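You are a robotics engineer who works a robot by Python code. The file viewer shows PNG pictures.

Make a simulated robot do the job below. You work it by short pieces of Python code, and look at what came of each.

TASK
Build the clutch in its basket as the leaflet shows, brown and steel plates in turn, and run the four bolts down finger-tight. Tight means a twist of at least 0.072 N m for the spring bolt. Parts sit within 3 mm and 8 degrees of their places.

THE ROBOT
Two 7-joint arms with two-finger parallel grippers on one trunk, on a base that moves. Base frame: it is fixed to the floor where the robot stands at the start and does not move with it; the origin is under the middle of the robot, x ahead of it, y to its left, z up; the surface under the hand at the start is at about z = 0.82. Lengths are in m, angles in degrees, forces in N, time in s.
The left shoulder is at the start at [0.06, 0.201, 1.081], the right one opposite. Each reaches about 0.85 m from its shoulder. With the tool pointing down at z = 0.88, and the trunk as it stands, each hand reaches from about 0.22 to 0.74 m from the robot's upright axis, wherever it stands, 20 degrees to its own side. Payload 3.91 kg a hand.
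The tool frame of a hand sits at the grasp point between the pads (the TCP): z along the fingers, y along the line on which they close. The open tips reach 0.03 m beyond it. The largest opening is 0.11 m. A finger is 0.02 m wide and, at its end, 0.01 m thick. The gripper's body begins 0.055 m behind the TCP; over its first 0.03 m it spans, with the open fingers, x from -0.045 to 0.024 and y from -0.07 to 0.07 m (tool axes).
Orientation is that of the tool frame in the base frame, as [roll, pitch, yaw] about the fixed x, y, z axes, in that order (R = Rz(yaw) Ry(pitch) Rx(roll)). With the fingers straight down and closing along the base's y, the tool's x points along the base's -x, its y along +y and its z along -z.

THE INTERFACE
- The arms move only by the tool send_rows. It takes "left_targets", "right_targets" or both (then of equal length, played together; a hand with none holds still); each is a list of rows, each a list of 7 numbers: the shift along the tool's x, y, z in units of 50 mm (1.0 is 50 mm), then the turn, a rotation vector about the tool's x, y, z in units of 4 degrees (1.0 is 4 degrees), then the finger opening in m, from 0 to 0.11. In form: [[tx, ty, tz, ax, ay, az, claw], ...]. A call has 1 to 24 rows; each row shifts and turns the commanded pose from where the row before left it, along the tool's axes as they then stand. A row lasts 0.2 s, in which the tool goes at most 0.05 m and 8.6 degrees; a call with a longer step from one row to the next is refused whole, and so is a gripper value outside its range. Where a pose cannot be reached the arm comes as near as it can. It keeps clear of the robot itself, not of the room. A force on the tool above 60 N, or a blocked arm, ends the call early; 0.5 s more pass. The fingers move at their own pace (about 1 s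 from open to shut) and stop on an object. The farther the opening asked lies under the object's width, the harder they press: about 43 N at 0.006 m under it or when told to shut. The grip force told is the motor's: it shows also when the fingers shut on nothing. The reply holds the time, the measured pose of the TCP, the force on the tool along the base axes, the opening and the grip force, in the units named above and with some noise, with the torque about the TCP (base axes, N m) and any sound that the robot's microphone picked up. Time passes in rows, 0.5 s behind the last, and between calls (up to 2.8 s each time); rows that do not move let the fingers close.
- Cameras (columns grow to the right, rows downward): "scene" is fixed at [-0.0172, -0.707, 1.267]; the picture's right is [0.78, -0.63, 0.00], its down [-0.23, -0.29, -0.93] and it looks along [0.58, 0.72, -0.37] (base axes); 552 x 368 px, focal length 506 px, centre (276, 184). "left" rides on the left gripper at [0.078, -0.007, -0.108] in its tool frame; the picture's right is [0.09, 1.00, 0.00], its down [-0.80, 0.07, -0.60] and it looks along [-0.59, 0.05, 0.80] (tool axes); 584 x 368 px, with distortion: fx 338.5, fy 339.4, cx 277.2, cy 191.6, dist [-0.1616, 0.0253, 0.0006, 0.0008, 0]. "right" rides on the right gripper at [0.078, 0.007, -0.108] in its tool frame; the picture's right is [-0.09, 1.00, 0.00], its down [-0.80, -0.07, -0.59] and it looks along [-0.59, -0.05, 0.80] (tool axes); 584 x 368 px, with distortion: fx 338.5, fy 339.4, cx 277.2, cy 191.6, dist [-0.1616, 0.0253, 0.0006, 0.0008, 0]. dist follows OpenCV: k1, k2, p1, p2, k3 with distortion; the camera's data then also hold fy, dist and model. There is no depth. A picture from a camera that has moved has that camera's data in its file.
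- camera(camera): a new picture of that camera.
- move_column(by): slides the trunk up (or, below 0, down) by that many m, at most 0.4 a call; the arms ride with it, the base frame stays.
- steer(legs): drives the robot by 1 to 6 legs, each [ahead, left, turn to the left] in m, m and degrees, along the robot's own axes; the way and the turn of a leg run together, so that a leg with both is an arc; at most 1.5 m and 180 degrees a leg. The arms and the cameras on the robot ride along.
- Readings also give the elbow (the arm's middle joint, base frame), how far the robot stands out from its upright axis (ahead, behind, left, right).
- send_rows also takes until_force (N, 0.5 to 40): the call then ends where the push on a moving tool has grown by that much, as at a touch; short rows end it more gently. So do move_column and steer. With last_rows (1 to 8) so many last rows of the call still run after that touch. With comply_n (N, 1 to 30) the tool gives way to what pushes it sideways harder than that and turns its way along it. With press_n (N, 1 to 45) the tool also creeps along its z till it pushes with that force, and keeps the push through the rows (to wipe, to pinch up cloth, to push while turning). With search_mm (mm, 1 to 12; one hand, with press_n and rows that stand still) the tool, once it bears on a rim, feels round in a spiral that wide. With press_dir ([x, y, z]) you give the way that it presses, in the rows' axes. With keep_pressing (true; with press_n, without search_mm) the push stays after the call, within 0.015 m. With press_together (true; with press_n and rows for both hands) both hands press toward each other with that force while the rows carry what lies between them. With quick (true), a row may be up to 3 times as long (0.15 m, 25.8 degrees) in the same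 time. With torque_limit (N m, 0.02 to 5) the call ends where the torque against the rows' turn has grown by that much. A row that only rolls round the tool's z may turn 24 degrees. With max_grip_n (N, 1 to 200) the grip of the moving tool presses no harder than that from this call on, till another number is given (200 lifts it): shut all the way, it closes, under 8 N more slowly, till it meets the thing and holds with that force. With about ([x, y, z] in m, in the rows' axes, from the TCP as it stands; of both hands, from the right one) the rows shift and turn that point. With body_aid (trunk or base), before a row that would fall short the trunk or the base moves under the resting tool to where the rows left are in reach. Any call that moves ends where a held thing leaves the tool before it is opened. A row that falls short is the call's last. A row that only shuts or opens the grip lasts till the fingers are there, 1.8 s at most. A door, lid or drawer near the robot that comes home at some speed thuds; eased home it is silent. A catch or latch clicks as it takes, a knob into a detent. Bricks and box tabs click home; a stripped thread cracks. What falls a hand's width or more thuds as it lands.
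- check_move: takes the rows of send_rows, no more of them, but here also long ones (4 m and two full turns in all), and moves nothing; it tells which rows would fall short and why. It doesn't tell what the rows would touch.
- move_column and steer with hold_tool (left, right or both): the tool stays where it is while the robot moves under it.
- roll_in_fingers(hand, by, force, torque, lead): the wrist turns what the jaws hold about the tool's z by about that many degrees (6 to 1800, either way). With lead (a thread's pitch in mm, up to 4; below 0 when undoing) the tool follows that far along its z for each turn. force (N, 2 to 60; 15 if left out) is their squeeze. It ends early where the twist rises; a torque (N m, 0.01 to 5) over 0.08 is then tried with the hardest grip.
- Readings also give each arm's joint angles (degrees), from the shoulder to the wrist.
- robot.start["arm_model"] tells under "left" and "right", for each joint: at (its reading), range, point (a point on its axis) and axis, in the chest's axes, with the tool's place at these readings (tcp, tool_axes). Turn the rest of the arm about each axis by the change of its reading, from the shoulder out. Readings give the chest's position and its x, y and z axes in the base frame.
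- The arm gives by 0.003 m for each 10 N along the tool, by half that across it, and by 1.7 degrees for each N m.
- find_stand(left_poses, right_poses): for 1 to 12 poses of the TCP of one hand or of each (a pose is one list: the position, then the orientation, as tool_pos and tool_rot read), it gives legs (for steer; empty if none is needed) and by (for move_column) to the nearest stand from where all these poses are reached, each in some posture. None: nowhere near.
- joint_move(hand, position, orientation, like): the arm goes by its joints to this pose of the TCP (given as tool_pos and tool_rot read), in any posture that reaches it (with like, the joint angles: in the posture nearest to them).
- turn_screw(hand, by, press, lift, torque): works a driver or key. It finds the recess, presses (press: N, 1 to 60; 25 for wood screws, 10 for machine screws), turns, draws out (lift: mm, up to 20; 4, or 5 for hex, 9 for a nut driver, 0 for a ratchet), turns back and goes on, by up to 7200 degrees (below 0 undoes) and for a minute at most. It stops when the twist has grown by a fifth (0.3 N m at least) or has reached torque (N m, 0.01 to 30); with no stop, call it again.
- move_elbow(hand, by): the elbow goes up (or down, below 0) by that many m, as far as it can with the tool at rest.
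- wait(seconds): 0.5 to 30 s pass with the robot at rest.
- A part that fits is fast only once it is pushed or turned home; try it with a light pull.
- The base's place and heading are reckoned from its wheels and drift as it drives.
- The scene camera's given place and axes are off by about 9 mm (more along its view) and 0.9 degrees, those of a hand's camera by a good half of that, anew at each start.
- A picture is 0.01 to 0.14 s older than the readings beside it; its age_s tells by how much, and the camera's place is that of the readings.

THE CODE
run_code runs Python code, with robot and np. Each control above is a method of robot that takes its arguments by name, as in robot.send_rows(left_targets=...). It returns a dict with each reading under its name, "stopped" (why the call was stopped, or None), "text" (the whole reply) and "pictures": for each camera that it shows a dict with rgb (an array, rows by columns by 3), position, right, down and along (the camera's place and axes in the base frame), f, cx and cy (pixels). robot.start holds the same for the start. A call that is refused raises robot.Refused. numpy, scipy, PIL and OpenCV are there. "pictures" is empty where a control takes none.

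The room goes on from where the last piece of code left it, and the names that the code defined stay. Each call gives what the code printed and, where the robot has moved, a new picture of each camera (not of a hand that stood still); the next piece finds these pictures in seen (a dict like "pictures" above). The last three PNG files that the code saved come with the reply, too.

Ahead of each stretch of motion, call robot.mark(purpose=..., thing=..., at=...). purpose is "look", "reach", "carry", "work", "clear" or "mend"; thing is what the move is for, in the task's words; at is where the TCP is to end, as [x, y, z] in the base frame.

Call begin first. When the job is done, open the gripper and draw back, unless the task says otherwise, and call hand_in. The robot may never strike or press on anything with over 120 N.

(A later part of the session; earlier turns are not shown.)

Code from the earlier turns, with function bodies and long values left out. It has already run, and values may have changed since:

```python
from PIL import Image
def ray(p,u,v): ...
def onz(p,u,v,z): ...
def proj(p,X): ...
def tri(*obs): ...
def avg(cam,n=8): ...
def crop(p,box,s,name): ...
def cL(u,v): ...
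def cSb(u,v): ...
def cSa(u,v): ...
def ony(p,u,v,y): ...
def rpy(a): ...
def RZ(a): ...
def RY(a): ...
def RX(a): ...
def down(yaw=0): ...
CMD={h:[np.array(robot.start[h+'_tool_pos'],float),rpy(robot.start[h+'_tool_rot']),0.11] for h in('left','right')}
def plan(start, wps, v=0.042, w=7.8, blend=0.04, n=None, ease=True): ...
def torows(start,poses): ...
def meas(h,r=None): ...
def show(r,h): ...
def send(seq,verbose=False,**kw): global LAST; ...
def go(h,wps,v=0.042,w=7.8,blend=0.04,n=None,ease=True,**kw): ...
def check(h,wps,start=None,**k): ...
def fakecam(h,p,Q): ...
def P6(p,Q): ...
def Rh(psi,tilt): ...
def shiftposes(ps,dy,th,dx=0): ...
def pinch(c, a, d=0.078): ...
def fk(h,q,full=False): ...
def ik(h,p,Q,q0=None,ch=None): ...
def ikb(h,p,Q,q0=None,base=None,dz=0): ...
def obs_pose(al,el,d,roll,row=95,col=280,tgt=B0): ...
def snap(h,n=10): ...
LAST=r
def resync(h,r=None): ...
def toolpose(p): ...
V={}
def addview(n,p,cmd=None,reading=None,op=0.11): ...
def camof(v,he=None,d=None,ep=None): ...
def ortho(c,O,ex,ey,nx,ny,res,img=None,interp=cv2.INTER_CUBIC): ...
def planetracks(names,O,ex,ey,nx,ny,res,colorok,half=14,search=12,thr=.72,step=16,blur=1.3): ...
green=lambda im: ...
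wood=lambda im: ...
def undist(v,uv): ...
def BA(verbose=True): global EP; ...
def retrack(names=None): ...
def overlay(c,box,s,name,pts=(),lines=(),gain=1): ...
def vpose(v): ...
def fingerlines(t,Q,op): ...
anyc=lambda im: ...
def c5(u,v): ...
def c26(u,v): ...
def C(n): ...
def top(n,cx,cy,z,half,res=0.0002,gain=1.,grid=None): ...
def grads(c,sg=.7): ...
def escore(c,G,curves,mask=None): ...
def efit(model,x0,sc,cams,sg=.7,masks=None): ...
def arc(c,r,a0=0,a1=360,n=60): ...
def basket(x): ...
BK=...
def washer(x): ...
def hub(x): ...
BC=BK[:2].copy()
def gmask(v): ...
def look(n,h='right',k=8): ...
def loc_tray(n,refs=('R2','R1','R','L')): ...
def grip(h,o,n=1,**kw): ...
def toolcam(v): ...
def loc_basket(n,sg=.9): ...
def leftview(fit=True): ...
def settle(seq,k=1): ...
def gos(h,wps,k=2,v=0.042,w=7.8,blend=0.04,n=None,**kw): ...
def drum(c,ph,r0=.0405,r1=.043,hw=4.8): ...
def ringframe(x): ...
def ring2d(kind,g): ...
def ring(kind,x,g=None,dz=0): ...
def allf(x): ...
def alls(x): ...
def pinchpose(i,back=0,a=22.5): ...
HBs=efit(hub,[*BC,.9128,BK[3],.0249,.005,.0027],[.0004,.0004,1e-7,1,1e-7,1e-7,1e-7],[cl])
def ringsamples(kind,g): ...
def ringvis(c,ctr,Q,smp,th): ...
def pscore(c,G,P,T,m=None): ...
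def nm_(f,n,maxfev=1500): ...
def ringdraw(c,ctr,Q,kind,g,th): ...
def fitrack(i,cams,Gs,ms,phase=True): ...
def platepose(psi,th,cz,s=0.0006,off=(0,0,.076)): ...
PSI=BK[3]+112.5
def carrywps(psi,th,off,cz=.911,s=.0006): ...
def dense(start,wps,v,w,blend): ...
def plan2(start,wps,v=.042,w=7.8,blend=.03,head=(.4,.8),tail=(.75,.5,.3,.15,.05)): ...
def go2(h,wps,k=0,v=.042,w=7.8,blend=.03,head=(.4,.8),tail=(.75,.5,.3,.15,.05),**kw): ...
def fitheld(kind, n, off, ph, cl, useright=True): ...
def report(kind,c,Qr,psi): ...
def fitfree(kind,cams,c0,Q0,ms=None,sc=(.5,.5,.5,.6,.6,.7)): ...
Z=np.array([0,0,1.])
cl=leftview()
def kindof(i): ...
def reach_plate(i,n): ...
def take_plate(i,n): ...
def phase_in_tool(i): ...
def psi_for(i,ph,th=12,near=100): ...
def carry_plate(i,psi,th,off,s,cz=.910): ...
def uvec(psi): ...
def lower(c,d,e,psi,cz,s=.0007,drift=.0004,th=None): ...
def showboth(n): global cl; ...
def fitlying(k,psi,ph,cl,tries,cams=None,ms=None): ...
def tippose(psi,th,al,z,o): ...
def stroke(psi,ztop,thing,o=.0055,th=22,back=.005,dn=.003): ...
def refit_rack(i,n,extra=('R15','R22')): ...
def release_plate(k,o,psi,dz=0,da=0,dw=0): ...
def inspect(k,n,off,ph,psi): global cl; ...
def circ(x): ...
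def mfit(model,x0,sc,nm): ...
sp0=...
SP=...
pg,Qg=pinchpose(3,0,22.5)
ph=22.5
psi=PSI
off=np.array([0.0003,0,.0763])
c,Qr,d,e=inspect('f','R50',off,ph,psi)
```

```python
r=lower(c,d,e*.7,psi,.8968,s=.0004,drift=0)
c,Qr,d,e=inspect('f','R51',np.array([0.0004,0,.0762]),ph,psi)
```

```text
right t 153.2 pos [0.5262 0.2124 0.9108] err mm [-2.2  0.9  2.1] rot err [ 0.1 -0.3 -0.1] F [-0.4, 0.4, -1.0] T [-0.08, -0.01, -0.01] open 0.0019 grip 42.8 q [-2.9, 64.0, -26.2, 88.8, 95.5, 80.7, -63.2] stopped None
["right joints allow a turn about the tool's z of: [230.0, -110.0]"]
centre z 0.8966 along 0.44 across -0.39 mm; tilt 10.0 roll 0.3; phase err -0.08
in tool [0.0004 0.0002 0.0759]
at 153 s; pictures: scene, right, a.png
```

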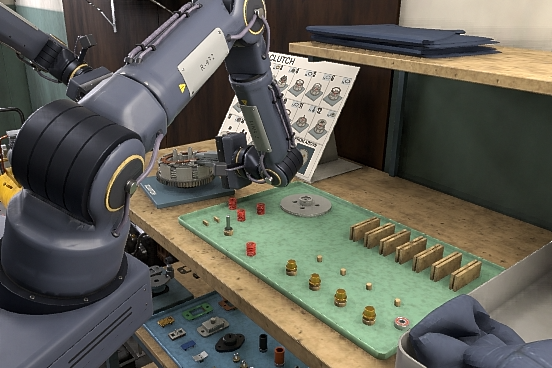

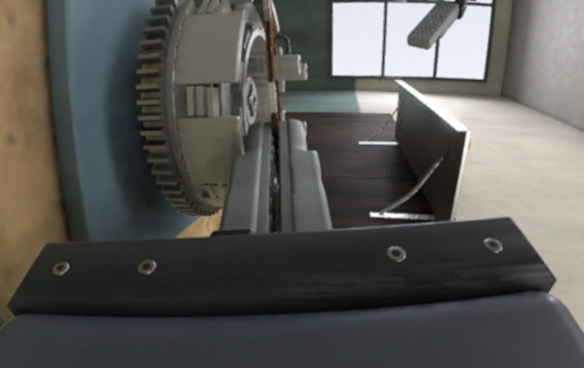

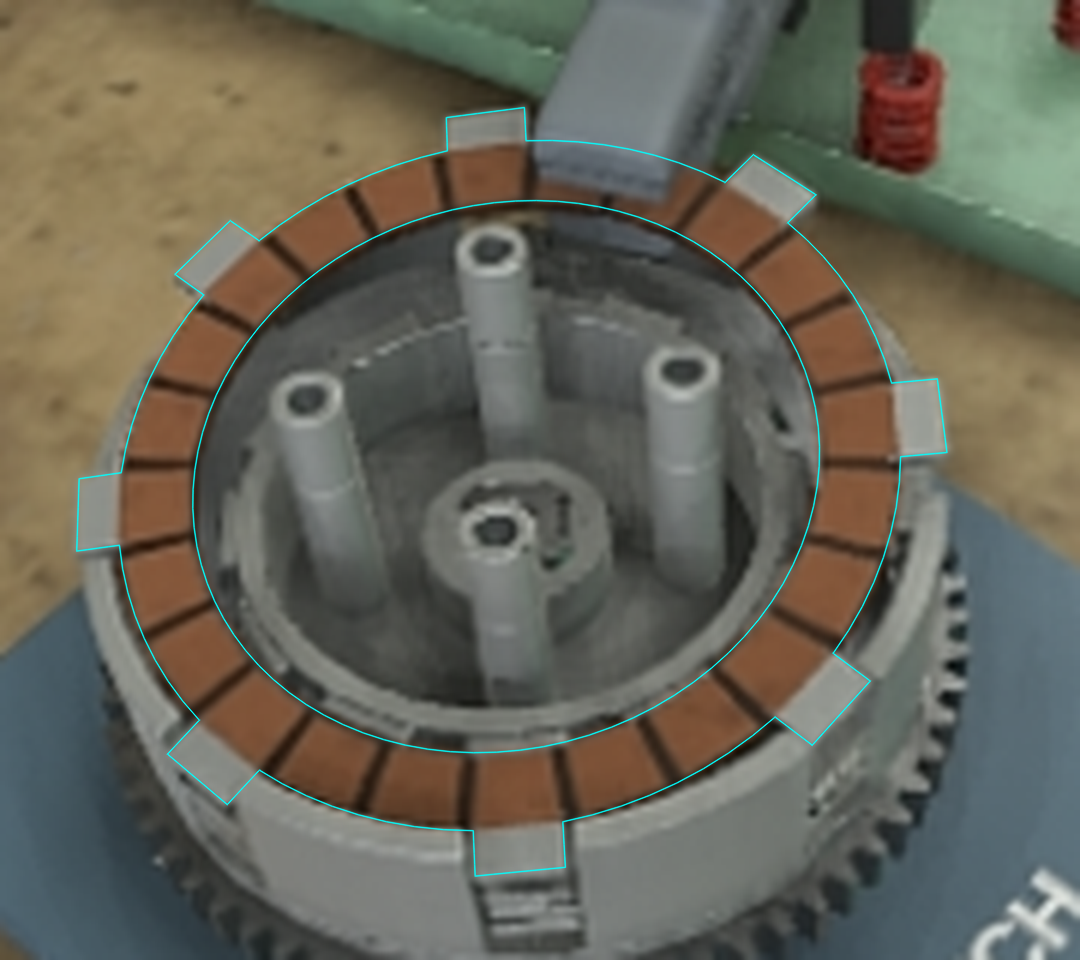

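```python
r=release_plate('f',.006,psi,.0003,-0.0003,.0003); showboth('R52')
c,Qr,s=fitlying('f',psi,22.5,cl,[(0,.887,0)])
```

```text
right t 155.4 pos [0.5337 0.1847 0.9161] err mm [-0.6  0.5  2.5] rot err [ 0.  -0.2 -0.2] F [0.0, 0.3, -0.7] T [0.02, 0.01, -0.05] open 0.0061 grip 0.1 q [-1.2, 62.4, -28.4, 89.9, 93.5, 83.7, -63.3] stopped None
["right joints allow a turn about the tool's z of: [230.0, -110.0]"]
centre z 0.8850 along -1.97 across -0.31 mm; tilt 0.1 roll 0.5; phase err 0.09
  score 2088
at 155 s; pictures: scene, right, a.png, b.png
```

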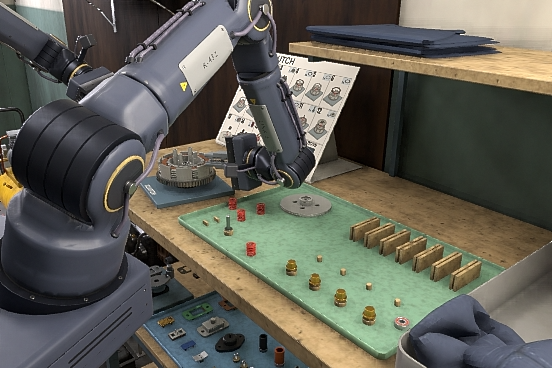

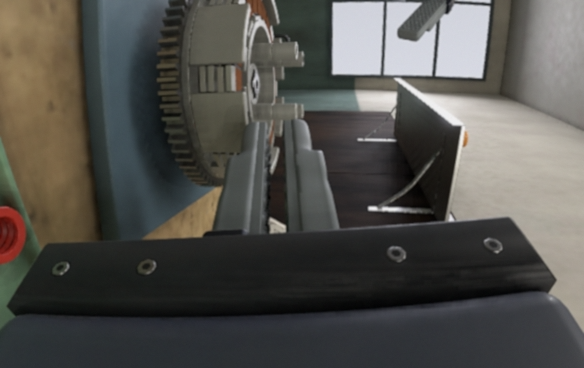

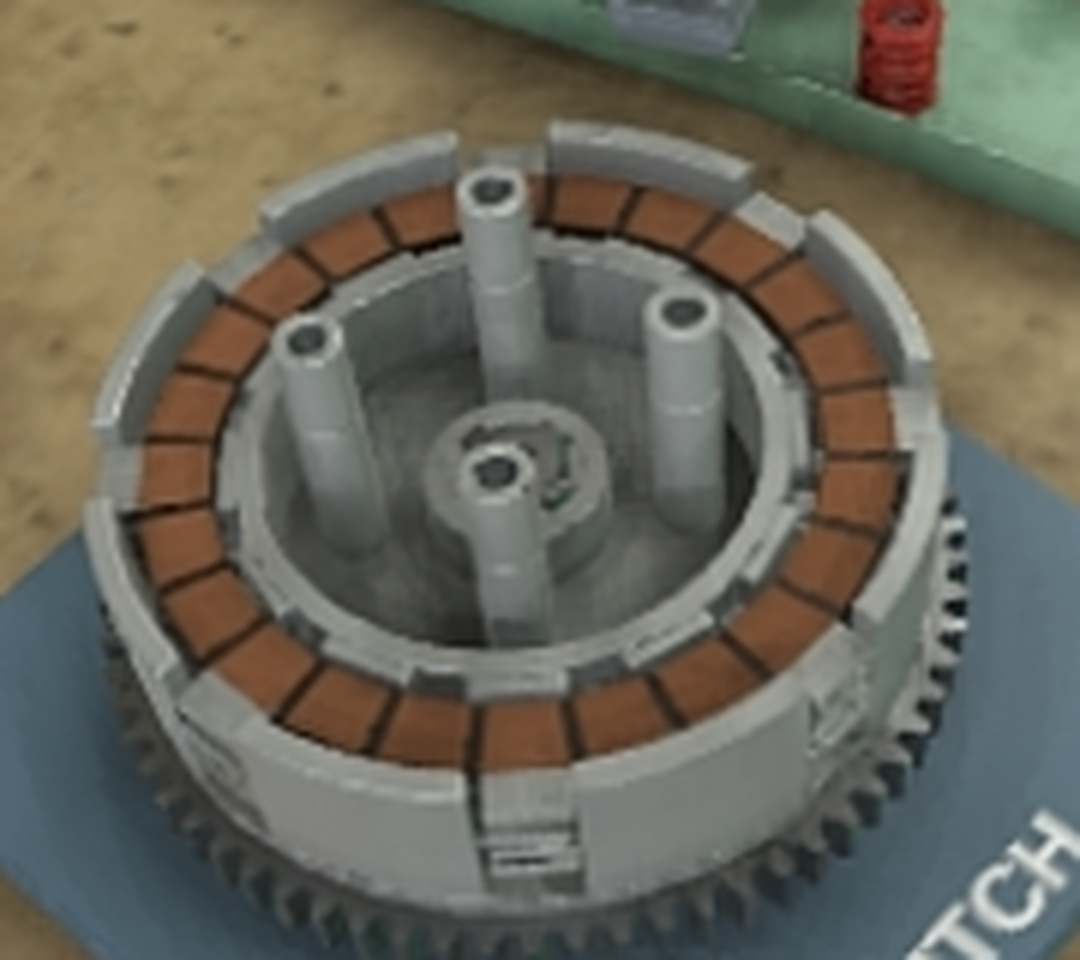

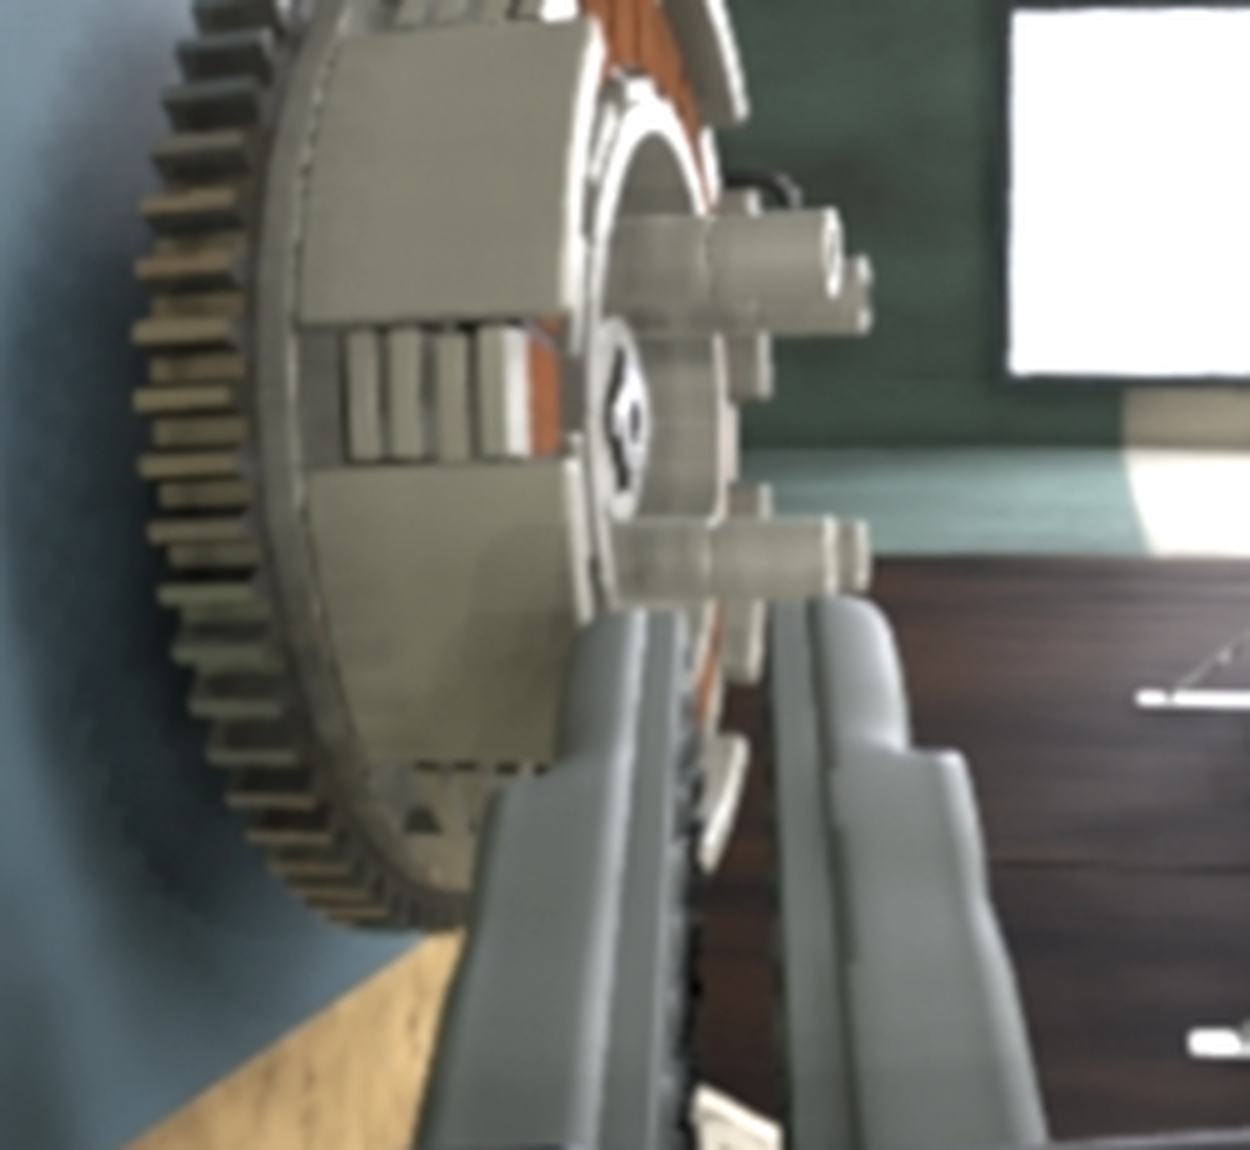

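```python
rt,er=tri((C('S'),*cSb(652,566)),(C('R9'),495.5,148.5),(C('R11'),490.5,144.5),(C('R1'),*c26(850,178))); print(rt,er)
def side(n,X,half=.025,res=.0001,gain=1.2):
    c=C(n) if isinstance(n,str) else n; d=X-c['position']; d[2]=0; d/=np.linalg.norm(d); ex=np.array([d[1],-d[0],0]); N=int(2*half/res)
    im=np.clip(ortho(c,X-ex*half*.6+Z*half,ex,-Z,int(N*.6),N,res)*float(gain),0,255).astype(np.uint8)
    for k in range(0,N,50): im[k,:12]=(255,255,0)
    im[::6,int(N*.3)]=(0,255,255); return im
X=np.r_[rt[:2],.845]
Image.fromarray(np.hstack([side(n,X) for n in('S','R9','R10','R11','L5')])).save('a.png')
Image.fromarray(np.hstack([overlay(C('R10'),(430,90,520,180),8,None,gain=1.2),overlay(C('S'),(210,205,246,241),20,None,gain=1.2)])).save('b.png')
pp0=tri((C('S'),*cSb(1198,440)),(C('L'),587/2.5,438/2.5),(C('R15'),498,44))[0]; print(pp0)
overlay(C('R15'),(410,0,584,110),8,'c.png',gain=1.3);
```

```text
[0.4589 0.0297 0.8615] [0.0005, 0.0005, 0.0007, 0.0007]
[0.662  0.0389 0.8412]
at 155 s; pictures: a.png, b.png, c.png
```

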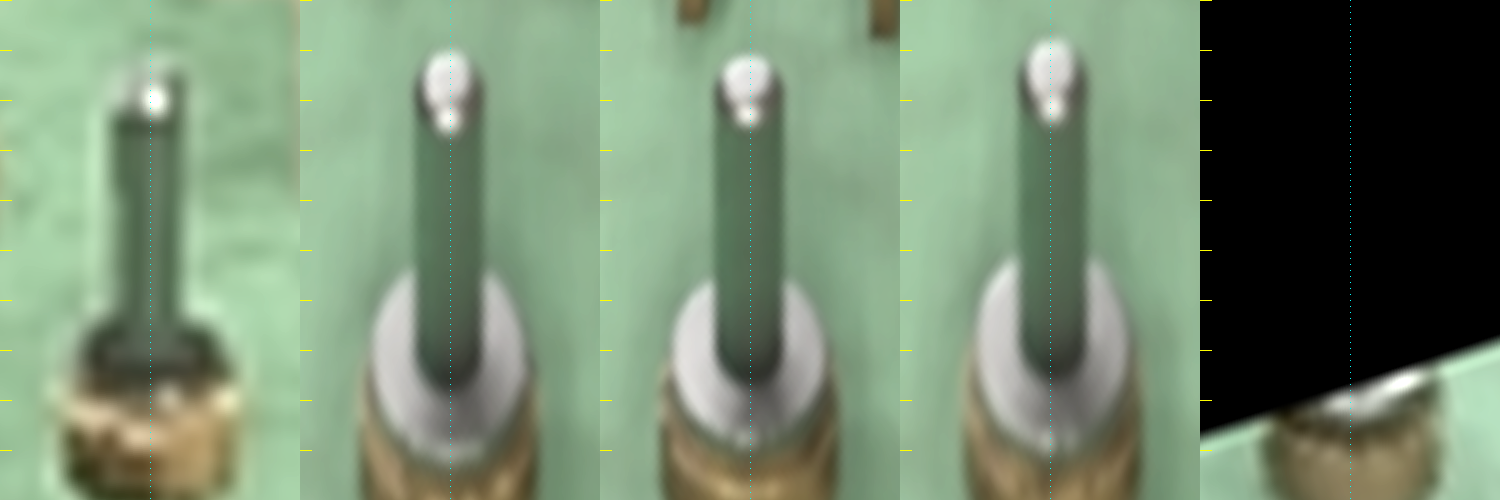

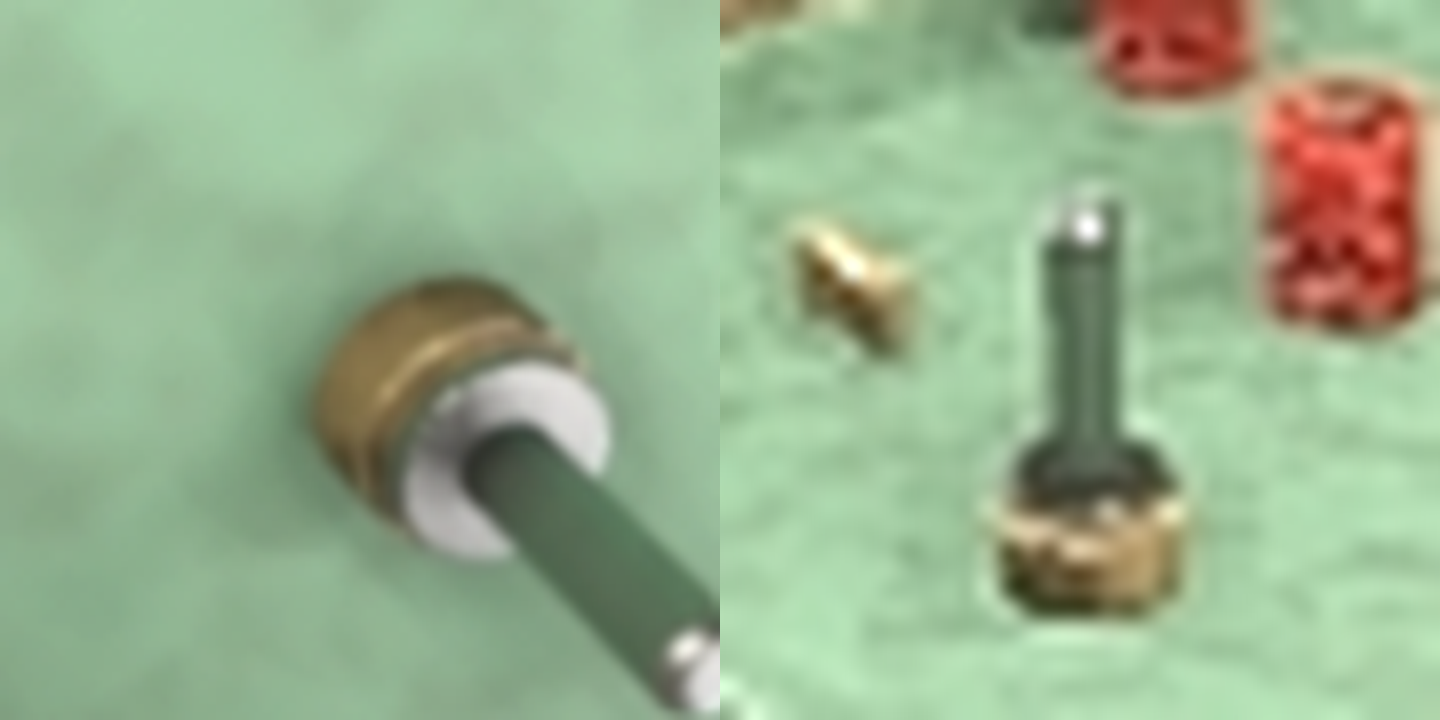

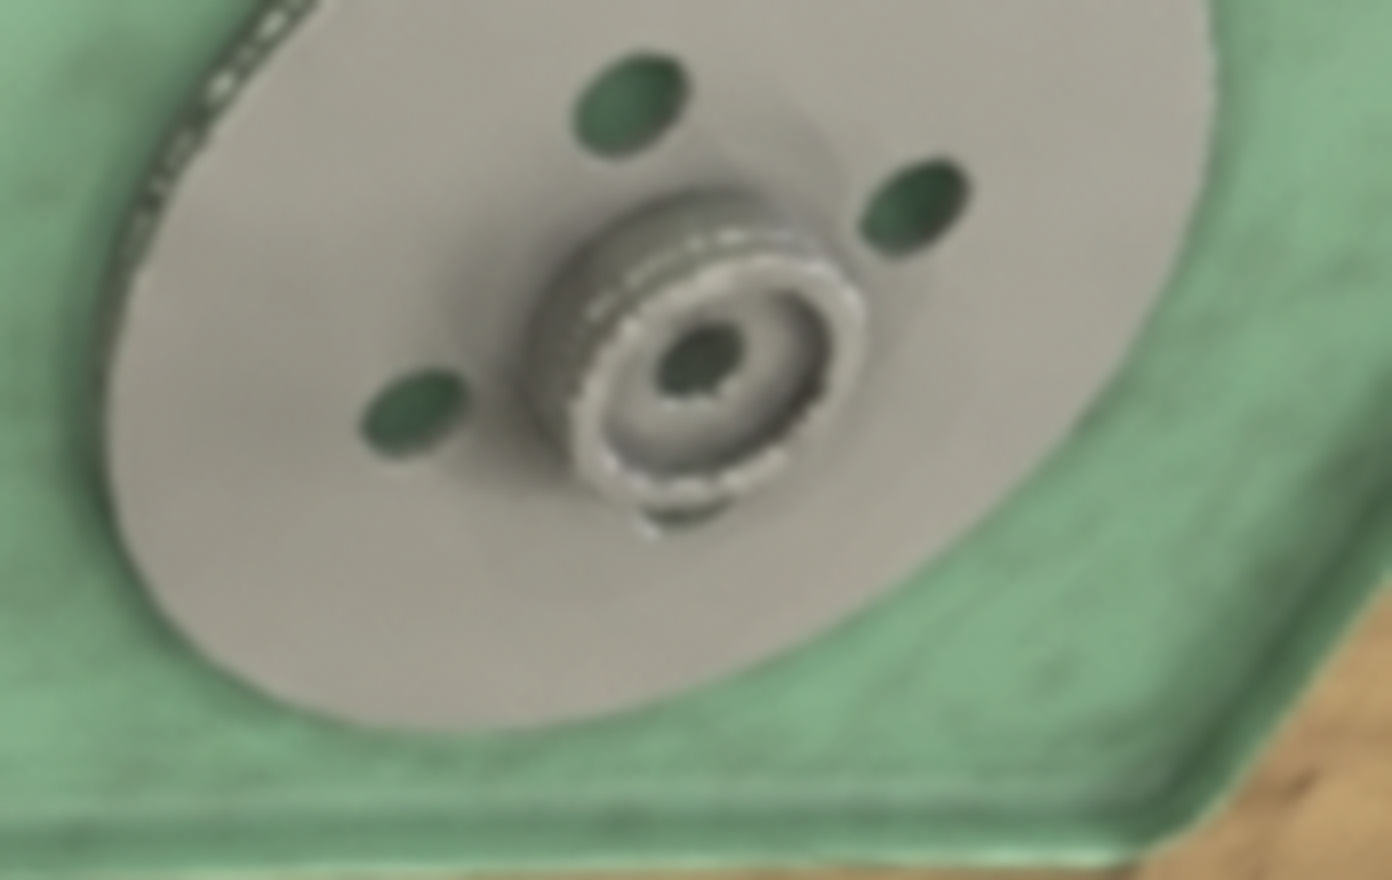

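```python
CMD['right'][0]=CMD['right'][0]+[-.0007,.0002,.0006]
ROD=np.r_[rt[:2],0]; Qr_=down(70); p,Q=CMD['right'][:2]
wps=[(p-Q.apply([0,0,.03])+Z*.02,Q,.01),(ROD+[0,.005,.94],Qr_,.022),(ROD+[0,0,.898],Qr_,.022)]
check('right',wps)
robot.mark(purpose='reach',thing='push rod',at=list(ROD+[0,0,.879]))
r=go2('right',wps,k=1)
look('R53'); loc_tray('R53')
def rod(x,cam):  # x: centre xy, collar-top z, collar r, shank r, top z
    c=np.array(x[:3]); d=c-cam['position']; d[2]=0; a=np.degrees(np.arctan2(d[1],d[0])); s=np.array([-d[1],d[0],0])/np.linalg.norm(d)
    return [arc(c,x[3],a+35,a+325,40)]+[np.linspace(c+sg*s*x[4]+Z*.002,np.r_[c[:2],x[5]-.003]+sg*s*x[4],20) for sg in(1,-1)]+[arc(c,x[4],a+110,a+250,8)]
def vfit(model,x0,sc,cams,ms=None,sg=.7):
    Gs=[grads(c,sg) for c in cams]; ms=ms or [None]*len(cams); x0=np.array(x0,float); sc=np.array(sc,float); idx=np.nonzero(sc)[0]
    def xx(z): x=x0.copy(); x[idx]+=z*sc[idx]; return x
    return xx(nm_(lambda z:-sum(escore(c,G,model(xx(z),c),m) for c,G,m in zip(cams,Gs,ms)),len(idx)))
nm=['R53','R9','R10','R11']
RD=vfit(rod,[*rt[:2],.835,.0077,.0035,.863],[.0004,.0004,.0005,.0003,.0002,0],[C(n) for n in nm],[gmask(V[n]) for n in nm]); print(RD)
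overlay(C('R53'),(200,40,360,180),8,'a.png',lines=rod(RD,C('R53')),pts=[np.r_[RD[:2],.863]],gain=1.3);
```

```text
every row is in reach
right t 160.4 pos [0.4601 0.0302 0.8997] err mm [1.2 0.5 1.7] rot err [0. 0. 0.] F [0.8, 0.8, 0.0] T [0.01, 0.02, -0.02] open 0.0214 grip 0.0 q [-46.0, 51.1, -61.8, 114.9, 38.3, 39.8, -73.5] stopped None
["right joints allow a turn about the tool's z of: [270.0, -180.0]"]
R53 89 res 0.34 pose [0.4597 0.029  0.8983] -cmd mm [ 0.8 -0.7  0.3] rot-cmd [ 0.11 -0.14 -0.04]
[0.4588 0.0299 0.835  0.0077 0.0035 0.863 ]
at 160 s; pictures: scene, right, a.png
```

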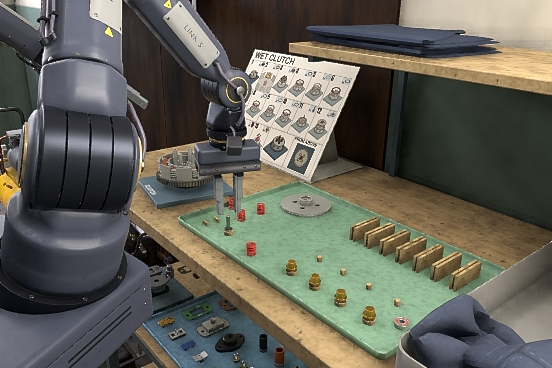

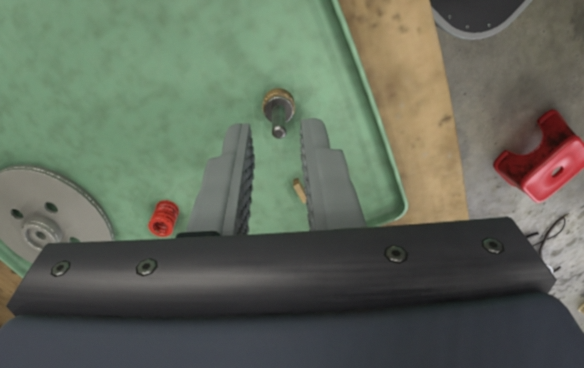

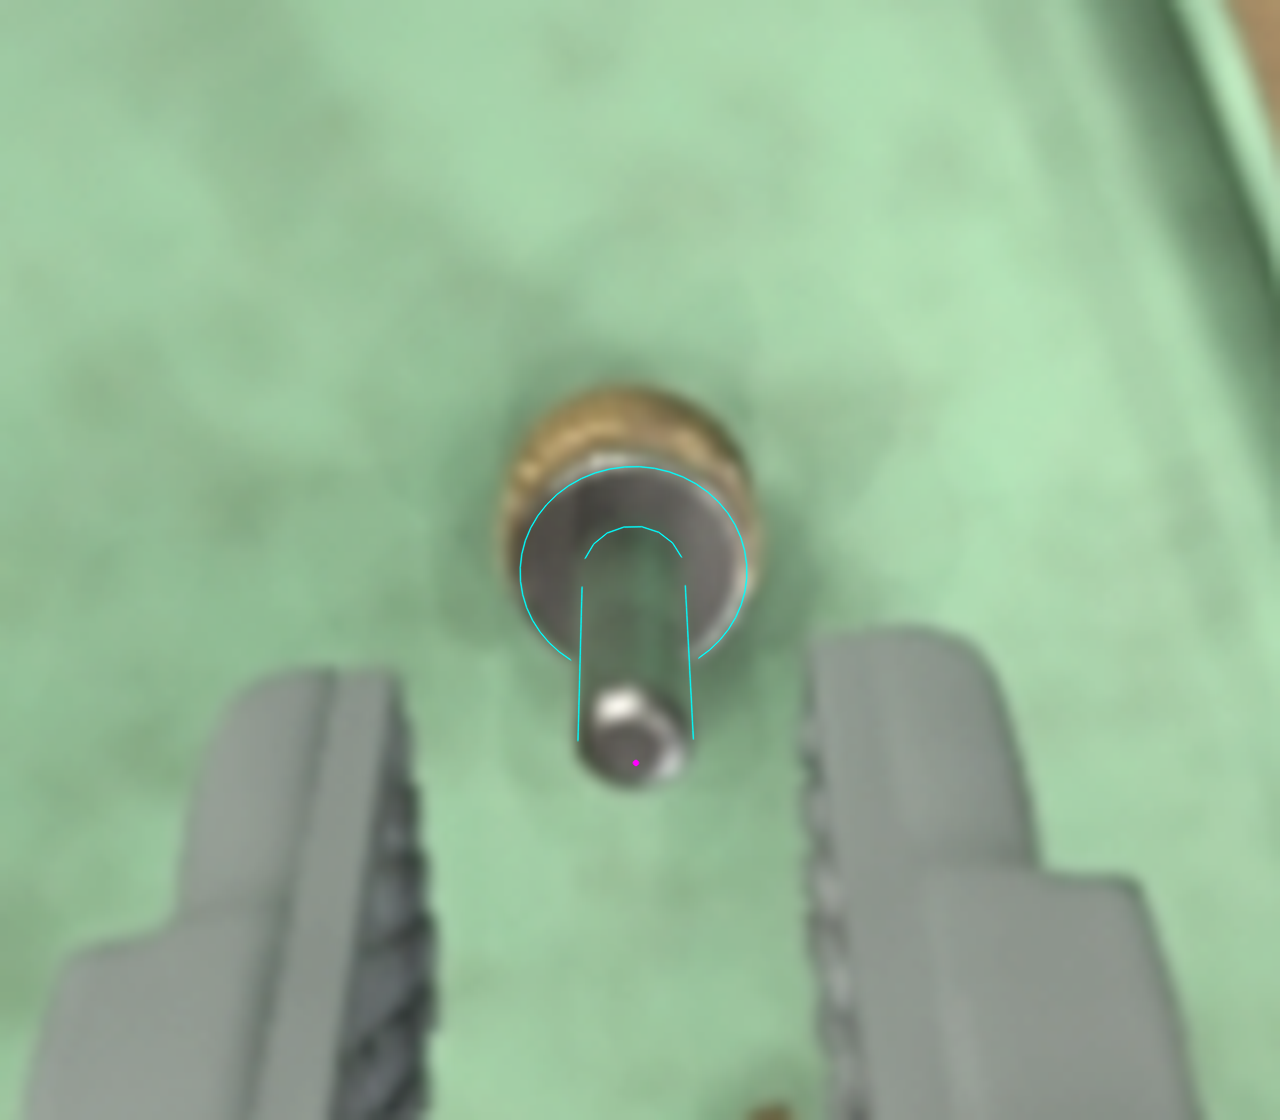

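```python
print(LAST['right_elbow'])
CMD['right'][0]=CMD['right'][0]+[.0006,-.0005,.0002]
ROD=np.r_[RD[:2],0]
r=gos('right',[(ROD+[0,0,.877],None,.016)],k=1,v=.01)
r=grip('right',0.0,max_grip_n=30)
look('R54'); loc_tray('R54'); t,Q=vpose(V['R54']); print('rod in tool',Q.inv().apply(RD[:3]-t))
robot.mark(purpose='carry',thing='push rod',at=[BC[0],BC[1],.930])
r=gos('right',[(CMD['right'][0]+Z*.025,None,0)],k=0,v=.01)
look('R55'); ct=toolcam(V['R55']); print(LAST['right_elbow'])
overlay(ct,(230,80,330,180),10,'a.png',lines=[arc(Q.inv().apply(RD[:3]-t),.0077)],gain=1.3);
```

```text
[0.2575, 0.0388, 1.3503]
right t 161.5 pos [0.4591 0.0292 0.8777] err mm [ 0.3 -0.7  0.7] rot err [-0.2  0.2 -0. ] F [0.7, -0.1, 1.2] T [-0.01, 0.02, 0.0] open 0.0163 grip 0.1 q [-43.0, 53.7, -58.8, 115.2, 41.6, 36.8, -76.2] stopped None
["right joints allow a turn about the tool's z of: [270.0, -180.0]"]
right t 163.5 pos [0.458  0.0294 0.8775] err mm [-0.8 -0.5  0.5] rot err [-0.1  0.   0. ] F [0.0, -0.2, 0.1] T [0.0, 0.0, -0.02] open 0.0056 grip 26.2 q [-43.1, 53.6, -58.7, 115.2, 41.6, 36.7, -76.1] stopped None
["right joints allow a turn about the tool's z of: [270.0, -180.0]"]
R54 97 res 0.37 pose [0.4591 0.0296 0.8761] -cmd mm [ 0.3 -0.3 -0.9] rot-cmd [-0.08 -0.04 -0.12]
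rod in tool [-0.0003  0.0004  0.0411]
right t 164.9 pos [0.459  0.0298 0.9033] err mm [ 0.2 -0.1  1.3] rot err [-0.1  0.   0. ] F [-0.7, 0.3, 0.3] T [-0.04, -0.02, -0.02] open 0.0056 grip 26.0 q [-46.9, 51.1, -62.5, 115.1, 38.3, 40.3, -73.4] stopped None
["right joints allow a turn about the tool's z of: [270.0, -180.0]"]
[0.2531, 0.0404, 1.3449]
at 165 s; pictures: scene, right, a.png
```

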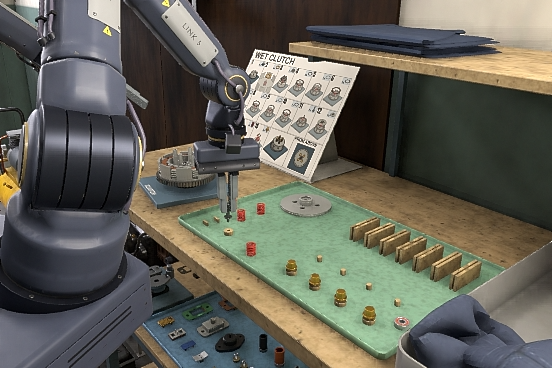

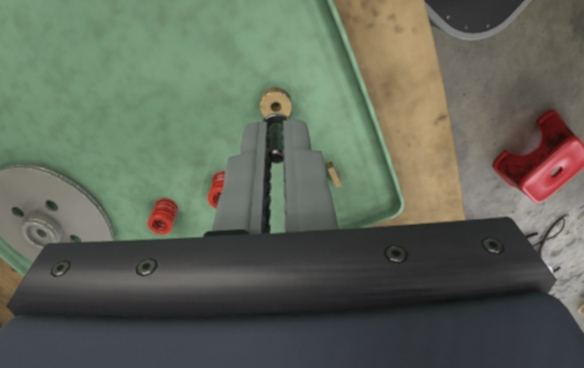

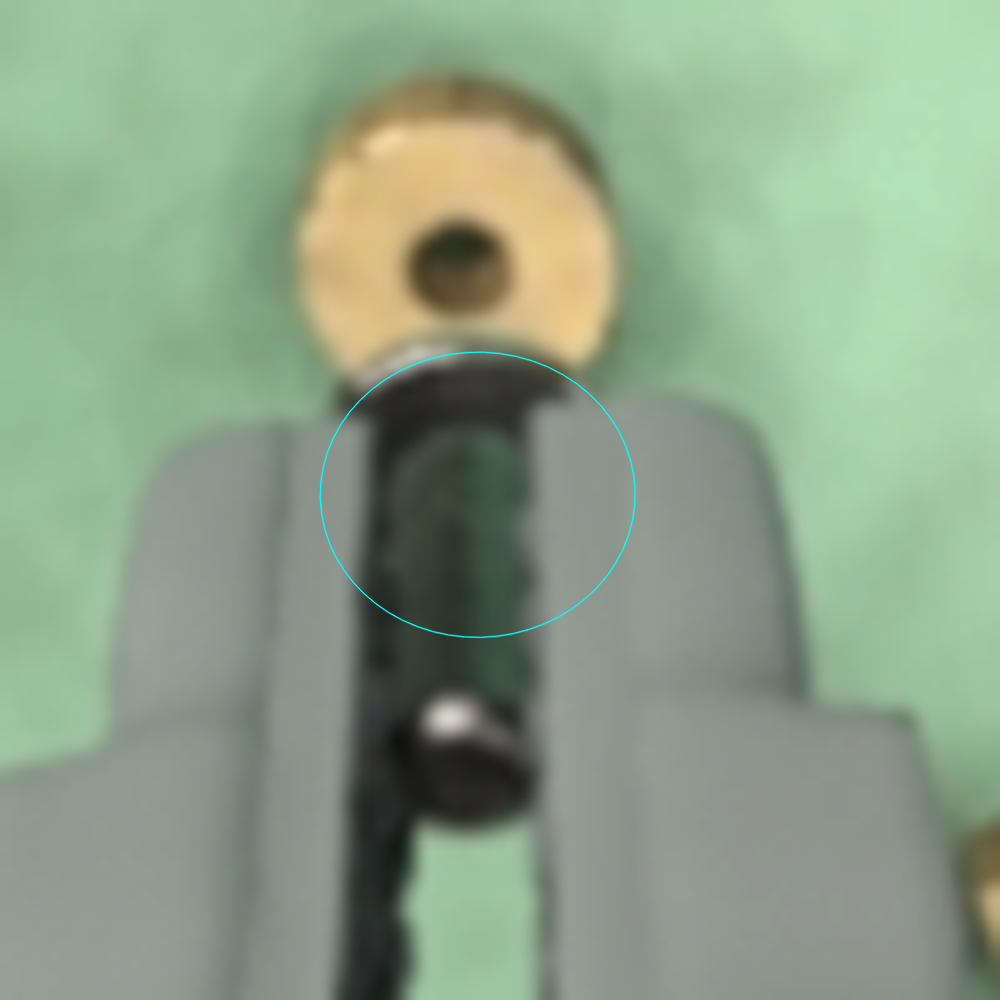

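```python
off=np.array([-.0003,-.0003,.0411]); Qb=down(BK[3]+90); pb=np.r_[BC,0]-Qb.apply(off)*[1,1,0]
wps=[(CMD['right'][0]+[0.005,.03,.06],None,0),(pb+[0,-.004,.985],Qb,0),(pb+[0,0,.942],Qb,0)]
check('right',wps)
r=go2('right',wps,k=1,blend=.022)
look('R56'); loc_basket('R56'); t,Q=vpose(V['R56']); cl=leftview(); print(LAST['right_elbow'],'rod',t+Q.apply(off)-np.r_[BC,0])
ls=[arc(t+Q.apply(off),.0077),arc(np.r_[BC,.885],.003),arc(np.r_[BC,.885],.007)]+hub(HBs)
overlay(C('R56'),(190,40,370,190),7,'a.png',lines=ls,gain=1.3); overlay(cl,(205,30,315,130),10,'b.png',lines=ls);
```

```text
every row is in reach
right t 167.8 pos [0.5096 0.2838 0.9432] err mm [-0.3 -0.1  1.2] rot err [-0.  -0.2  0.1] F [-0.1, -0.4, -0.8] T [0.0, 0.01, 0.01] open 0.0056 grip 26.9 q [-45.6, 72.9, -57.0, 61.9, 36.5, 70.2, -48.6] stopped None
["right joints allow a turn about the tool's z of: [230.0, -160.0]"]
R56 pose [0.5098 0.2843 0.942 ] -cmd mm [-0.1  0.4  0. ] rot-cmd [ 0.02 -0.24  0.09]
[0.2538, 0.1271, 1.2516] rod [0.0001 0.0004 0.9009]
at 168 s; pictures: scene, right, a.png, b.png
```

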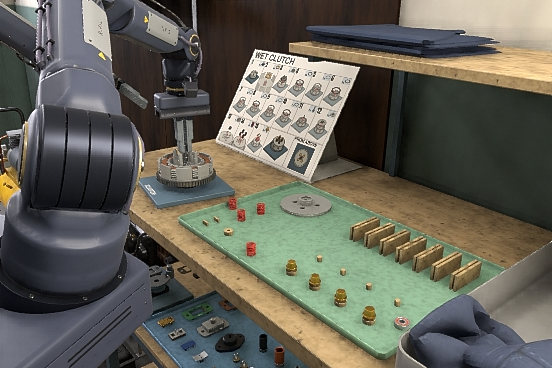

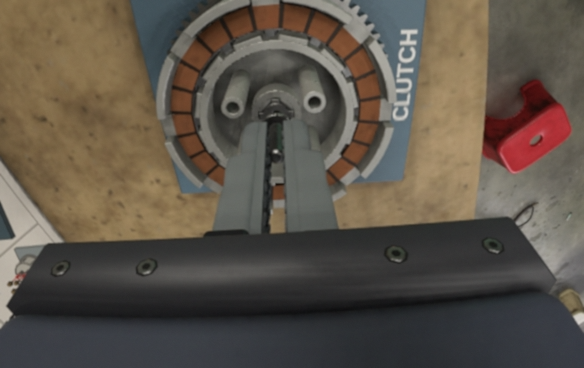

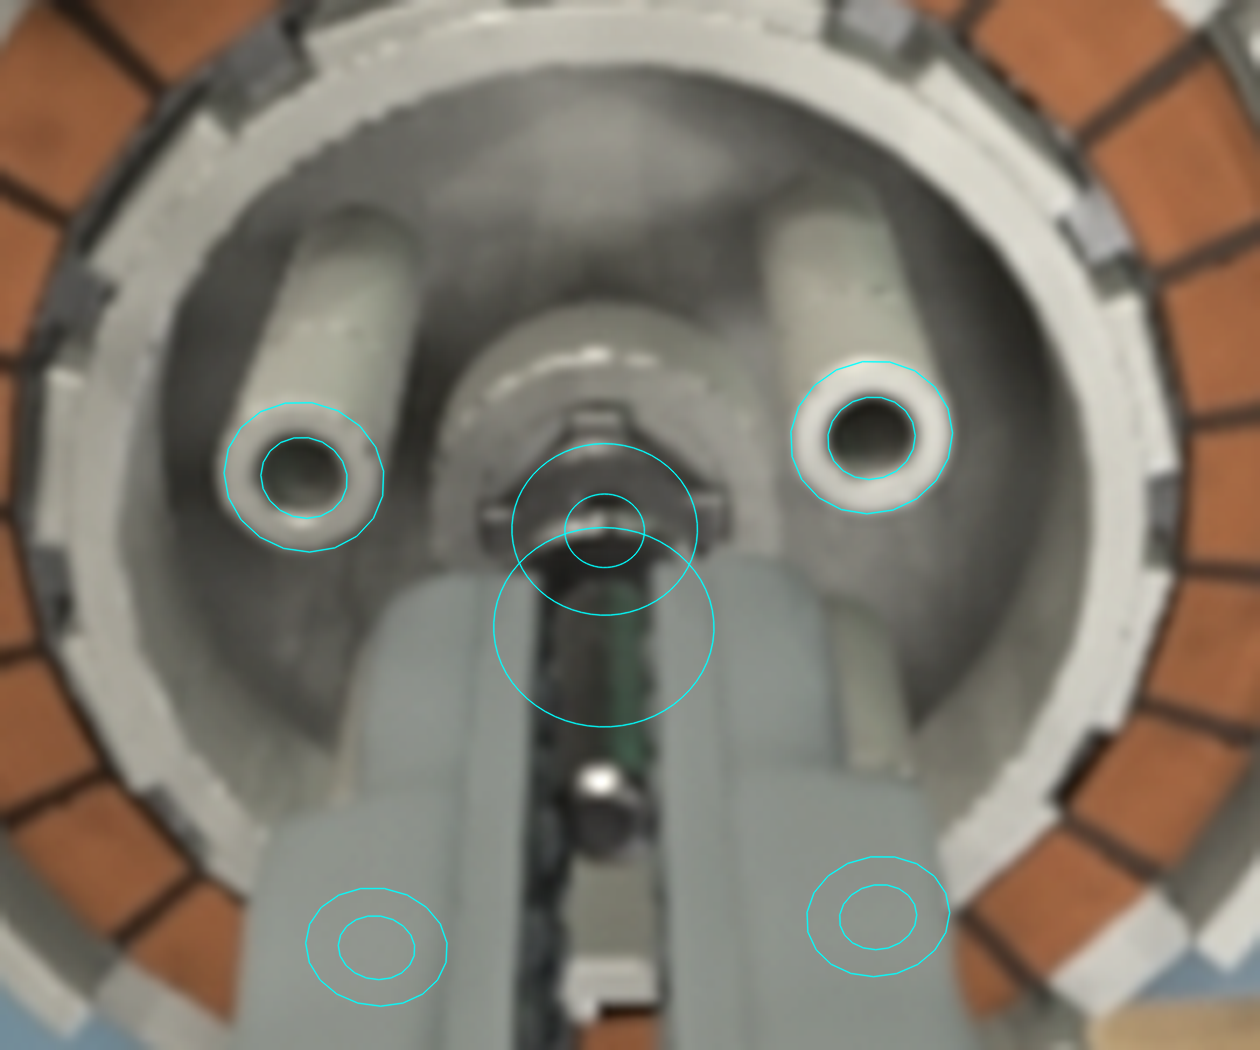

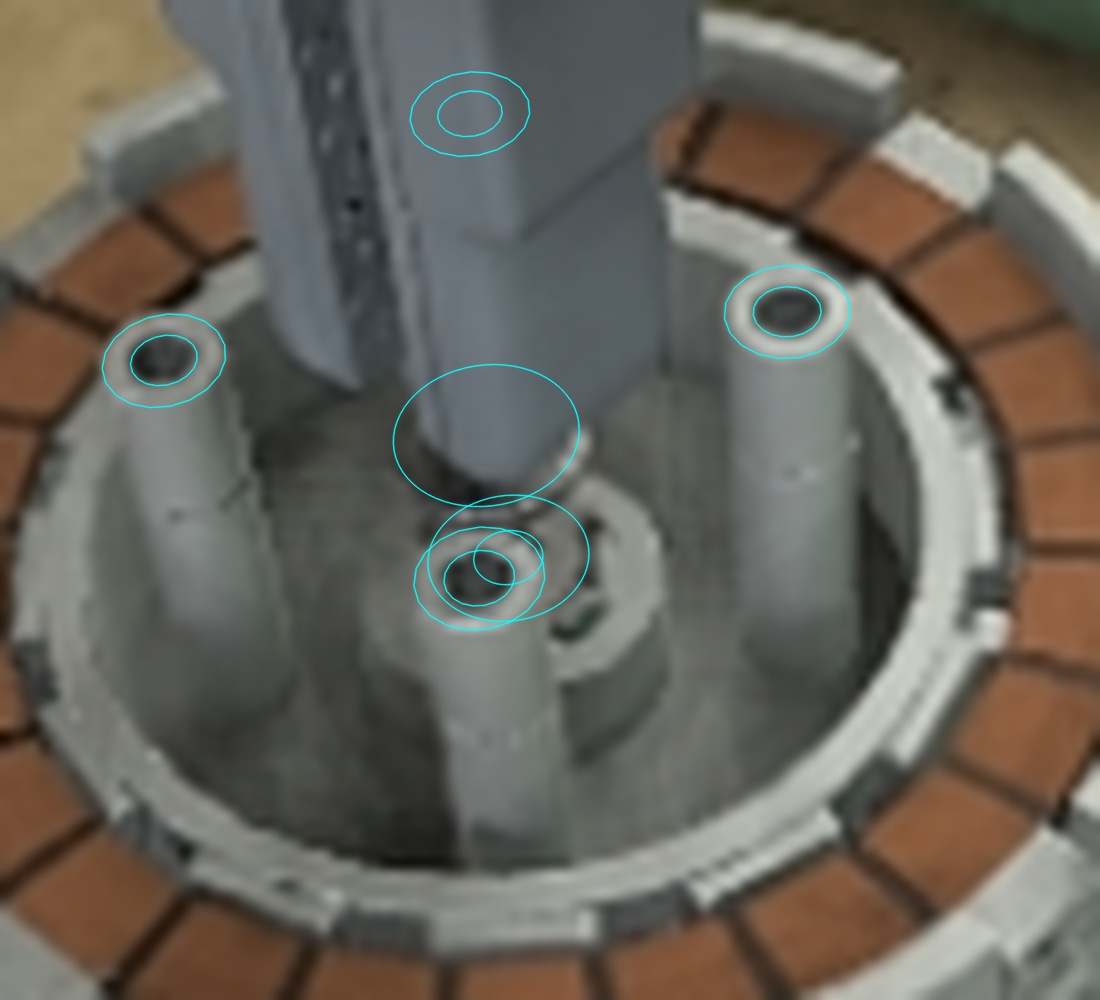

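```python
def down_touch(zend,o=0,f=3,v=.002,dxy=(0,0)):
    p,Q=CMD['right'][:2]; p1=p+[dxy[0],dxy[1],-.001]
    r=go('right',[(p1,Q,o),(np.r_[p1[:2],zend],Q,o)],v=v,blend=0,ease=False,until_force=f); return r
def after_touch(n):
    global cl
    look(n); loc_basket(n); t,Q=vpose(V[n])
    if LAST['stopped']: CMD['right'][0][2]=t[2]
    cl=leftview(); return t,Q
r=down_touch(.925,dxy=(.0002,0))
t,Q=after_touch('R57'); print('rod',t+Q.apply(off)-np.r_[BC,0])
overlay(C('R57'),(190,40,370,190),7,'a.png',gain=1.3); overlay(cl,(205,30,315,130),10,'b.png');
```

```text
right t 169.1 pos [0.5105 0.2856 0.9387] err mm [ 0.4  1.7 13.7] rot err [-0.1 -0.2  0.1] F [0.5, -1.5, 0.2] T [-0.06, 0.01, 0.02] open 0.0056 grip 26.2 q [-45.4, 73.3, -56.8, 61.6, 36.4, 70.0, -48.4] stopped stopped in row 4 (right hand): the force on the tool changed by as much as was asked; the commanded pose now lies on the row's line, as far along as the tool got
["right joints allow a turn about the tool's z of: [230.0, -160.0]", "stopped in row 4 (right hand): the force on the tool changed by as much as was asked; the commanded pose now lies on the row's line, as far along as the tool got"]
R57 pose [0.5102 0.2851 0.9385] -cmd mm [ 0.1  1.2 13.5] rot-cmd [-0.24 -0.18  0.18]
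rod [0.0004 0.001  0.8974]
at 169 s; pictures: scene, right, a.png, b.png
```

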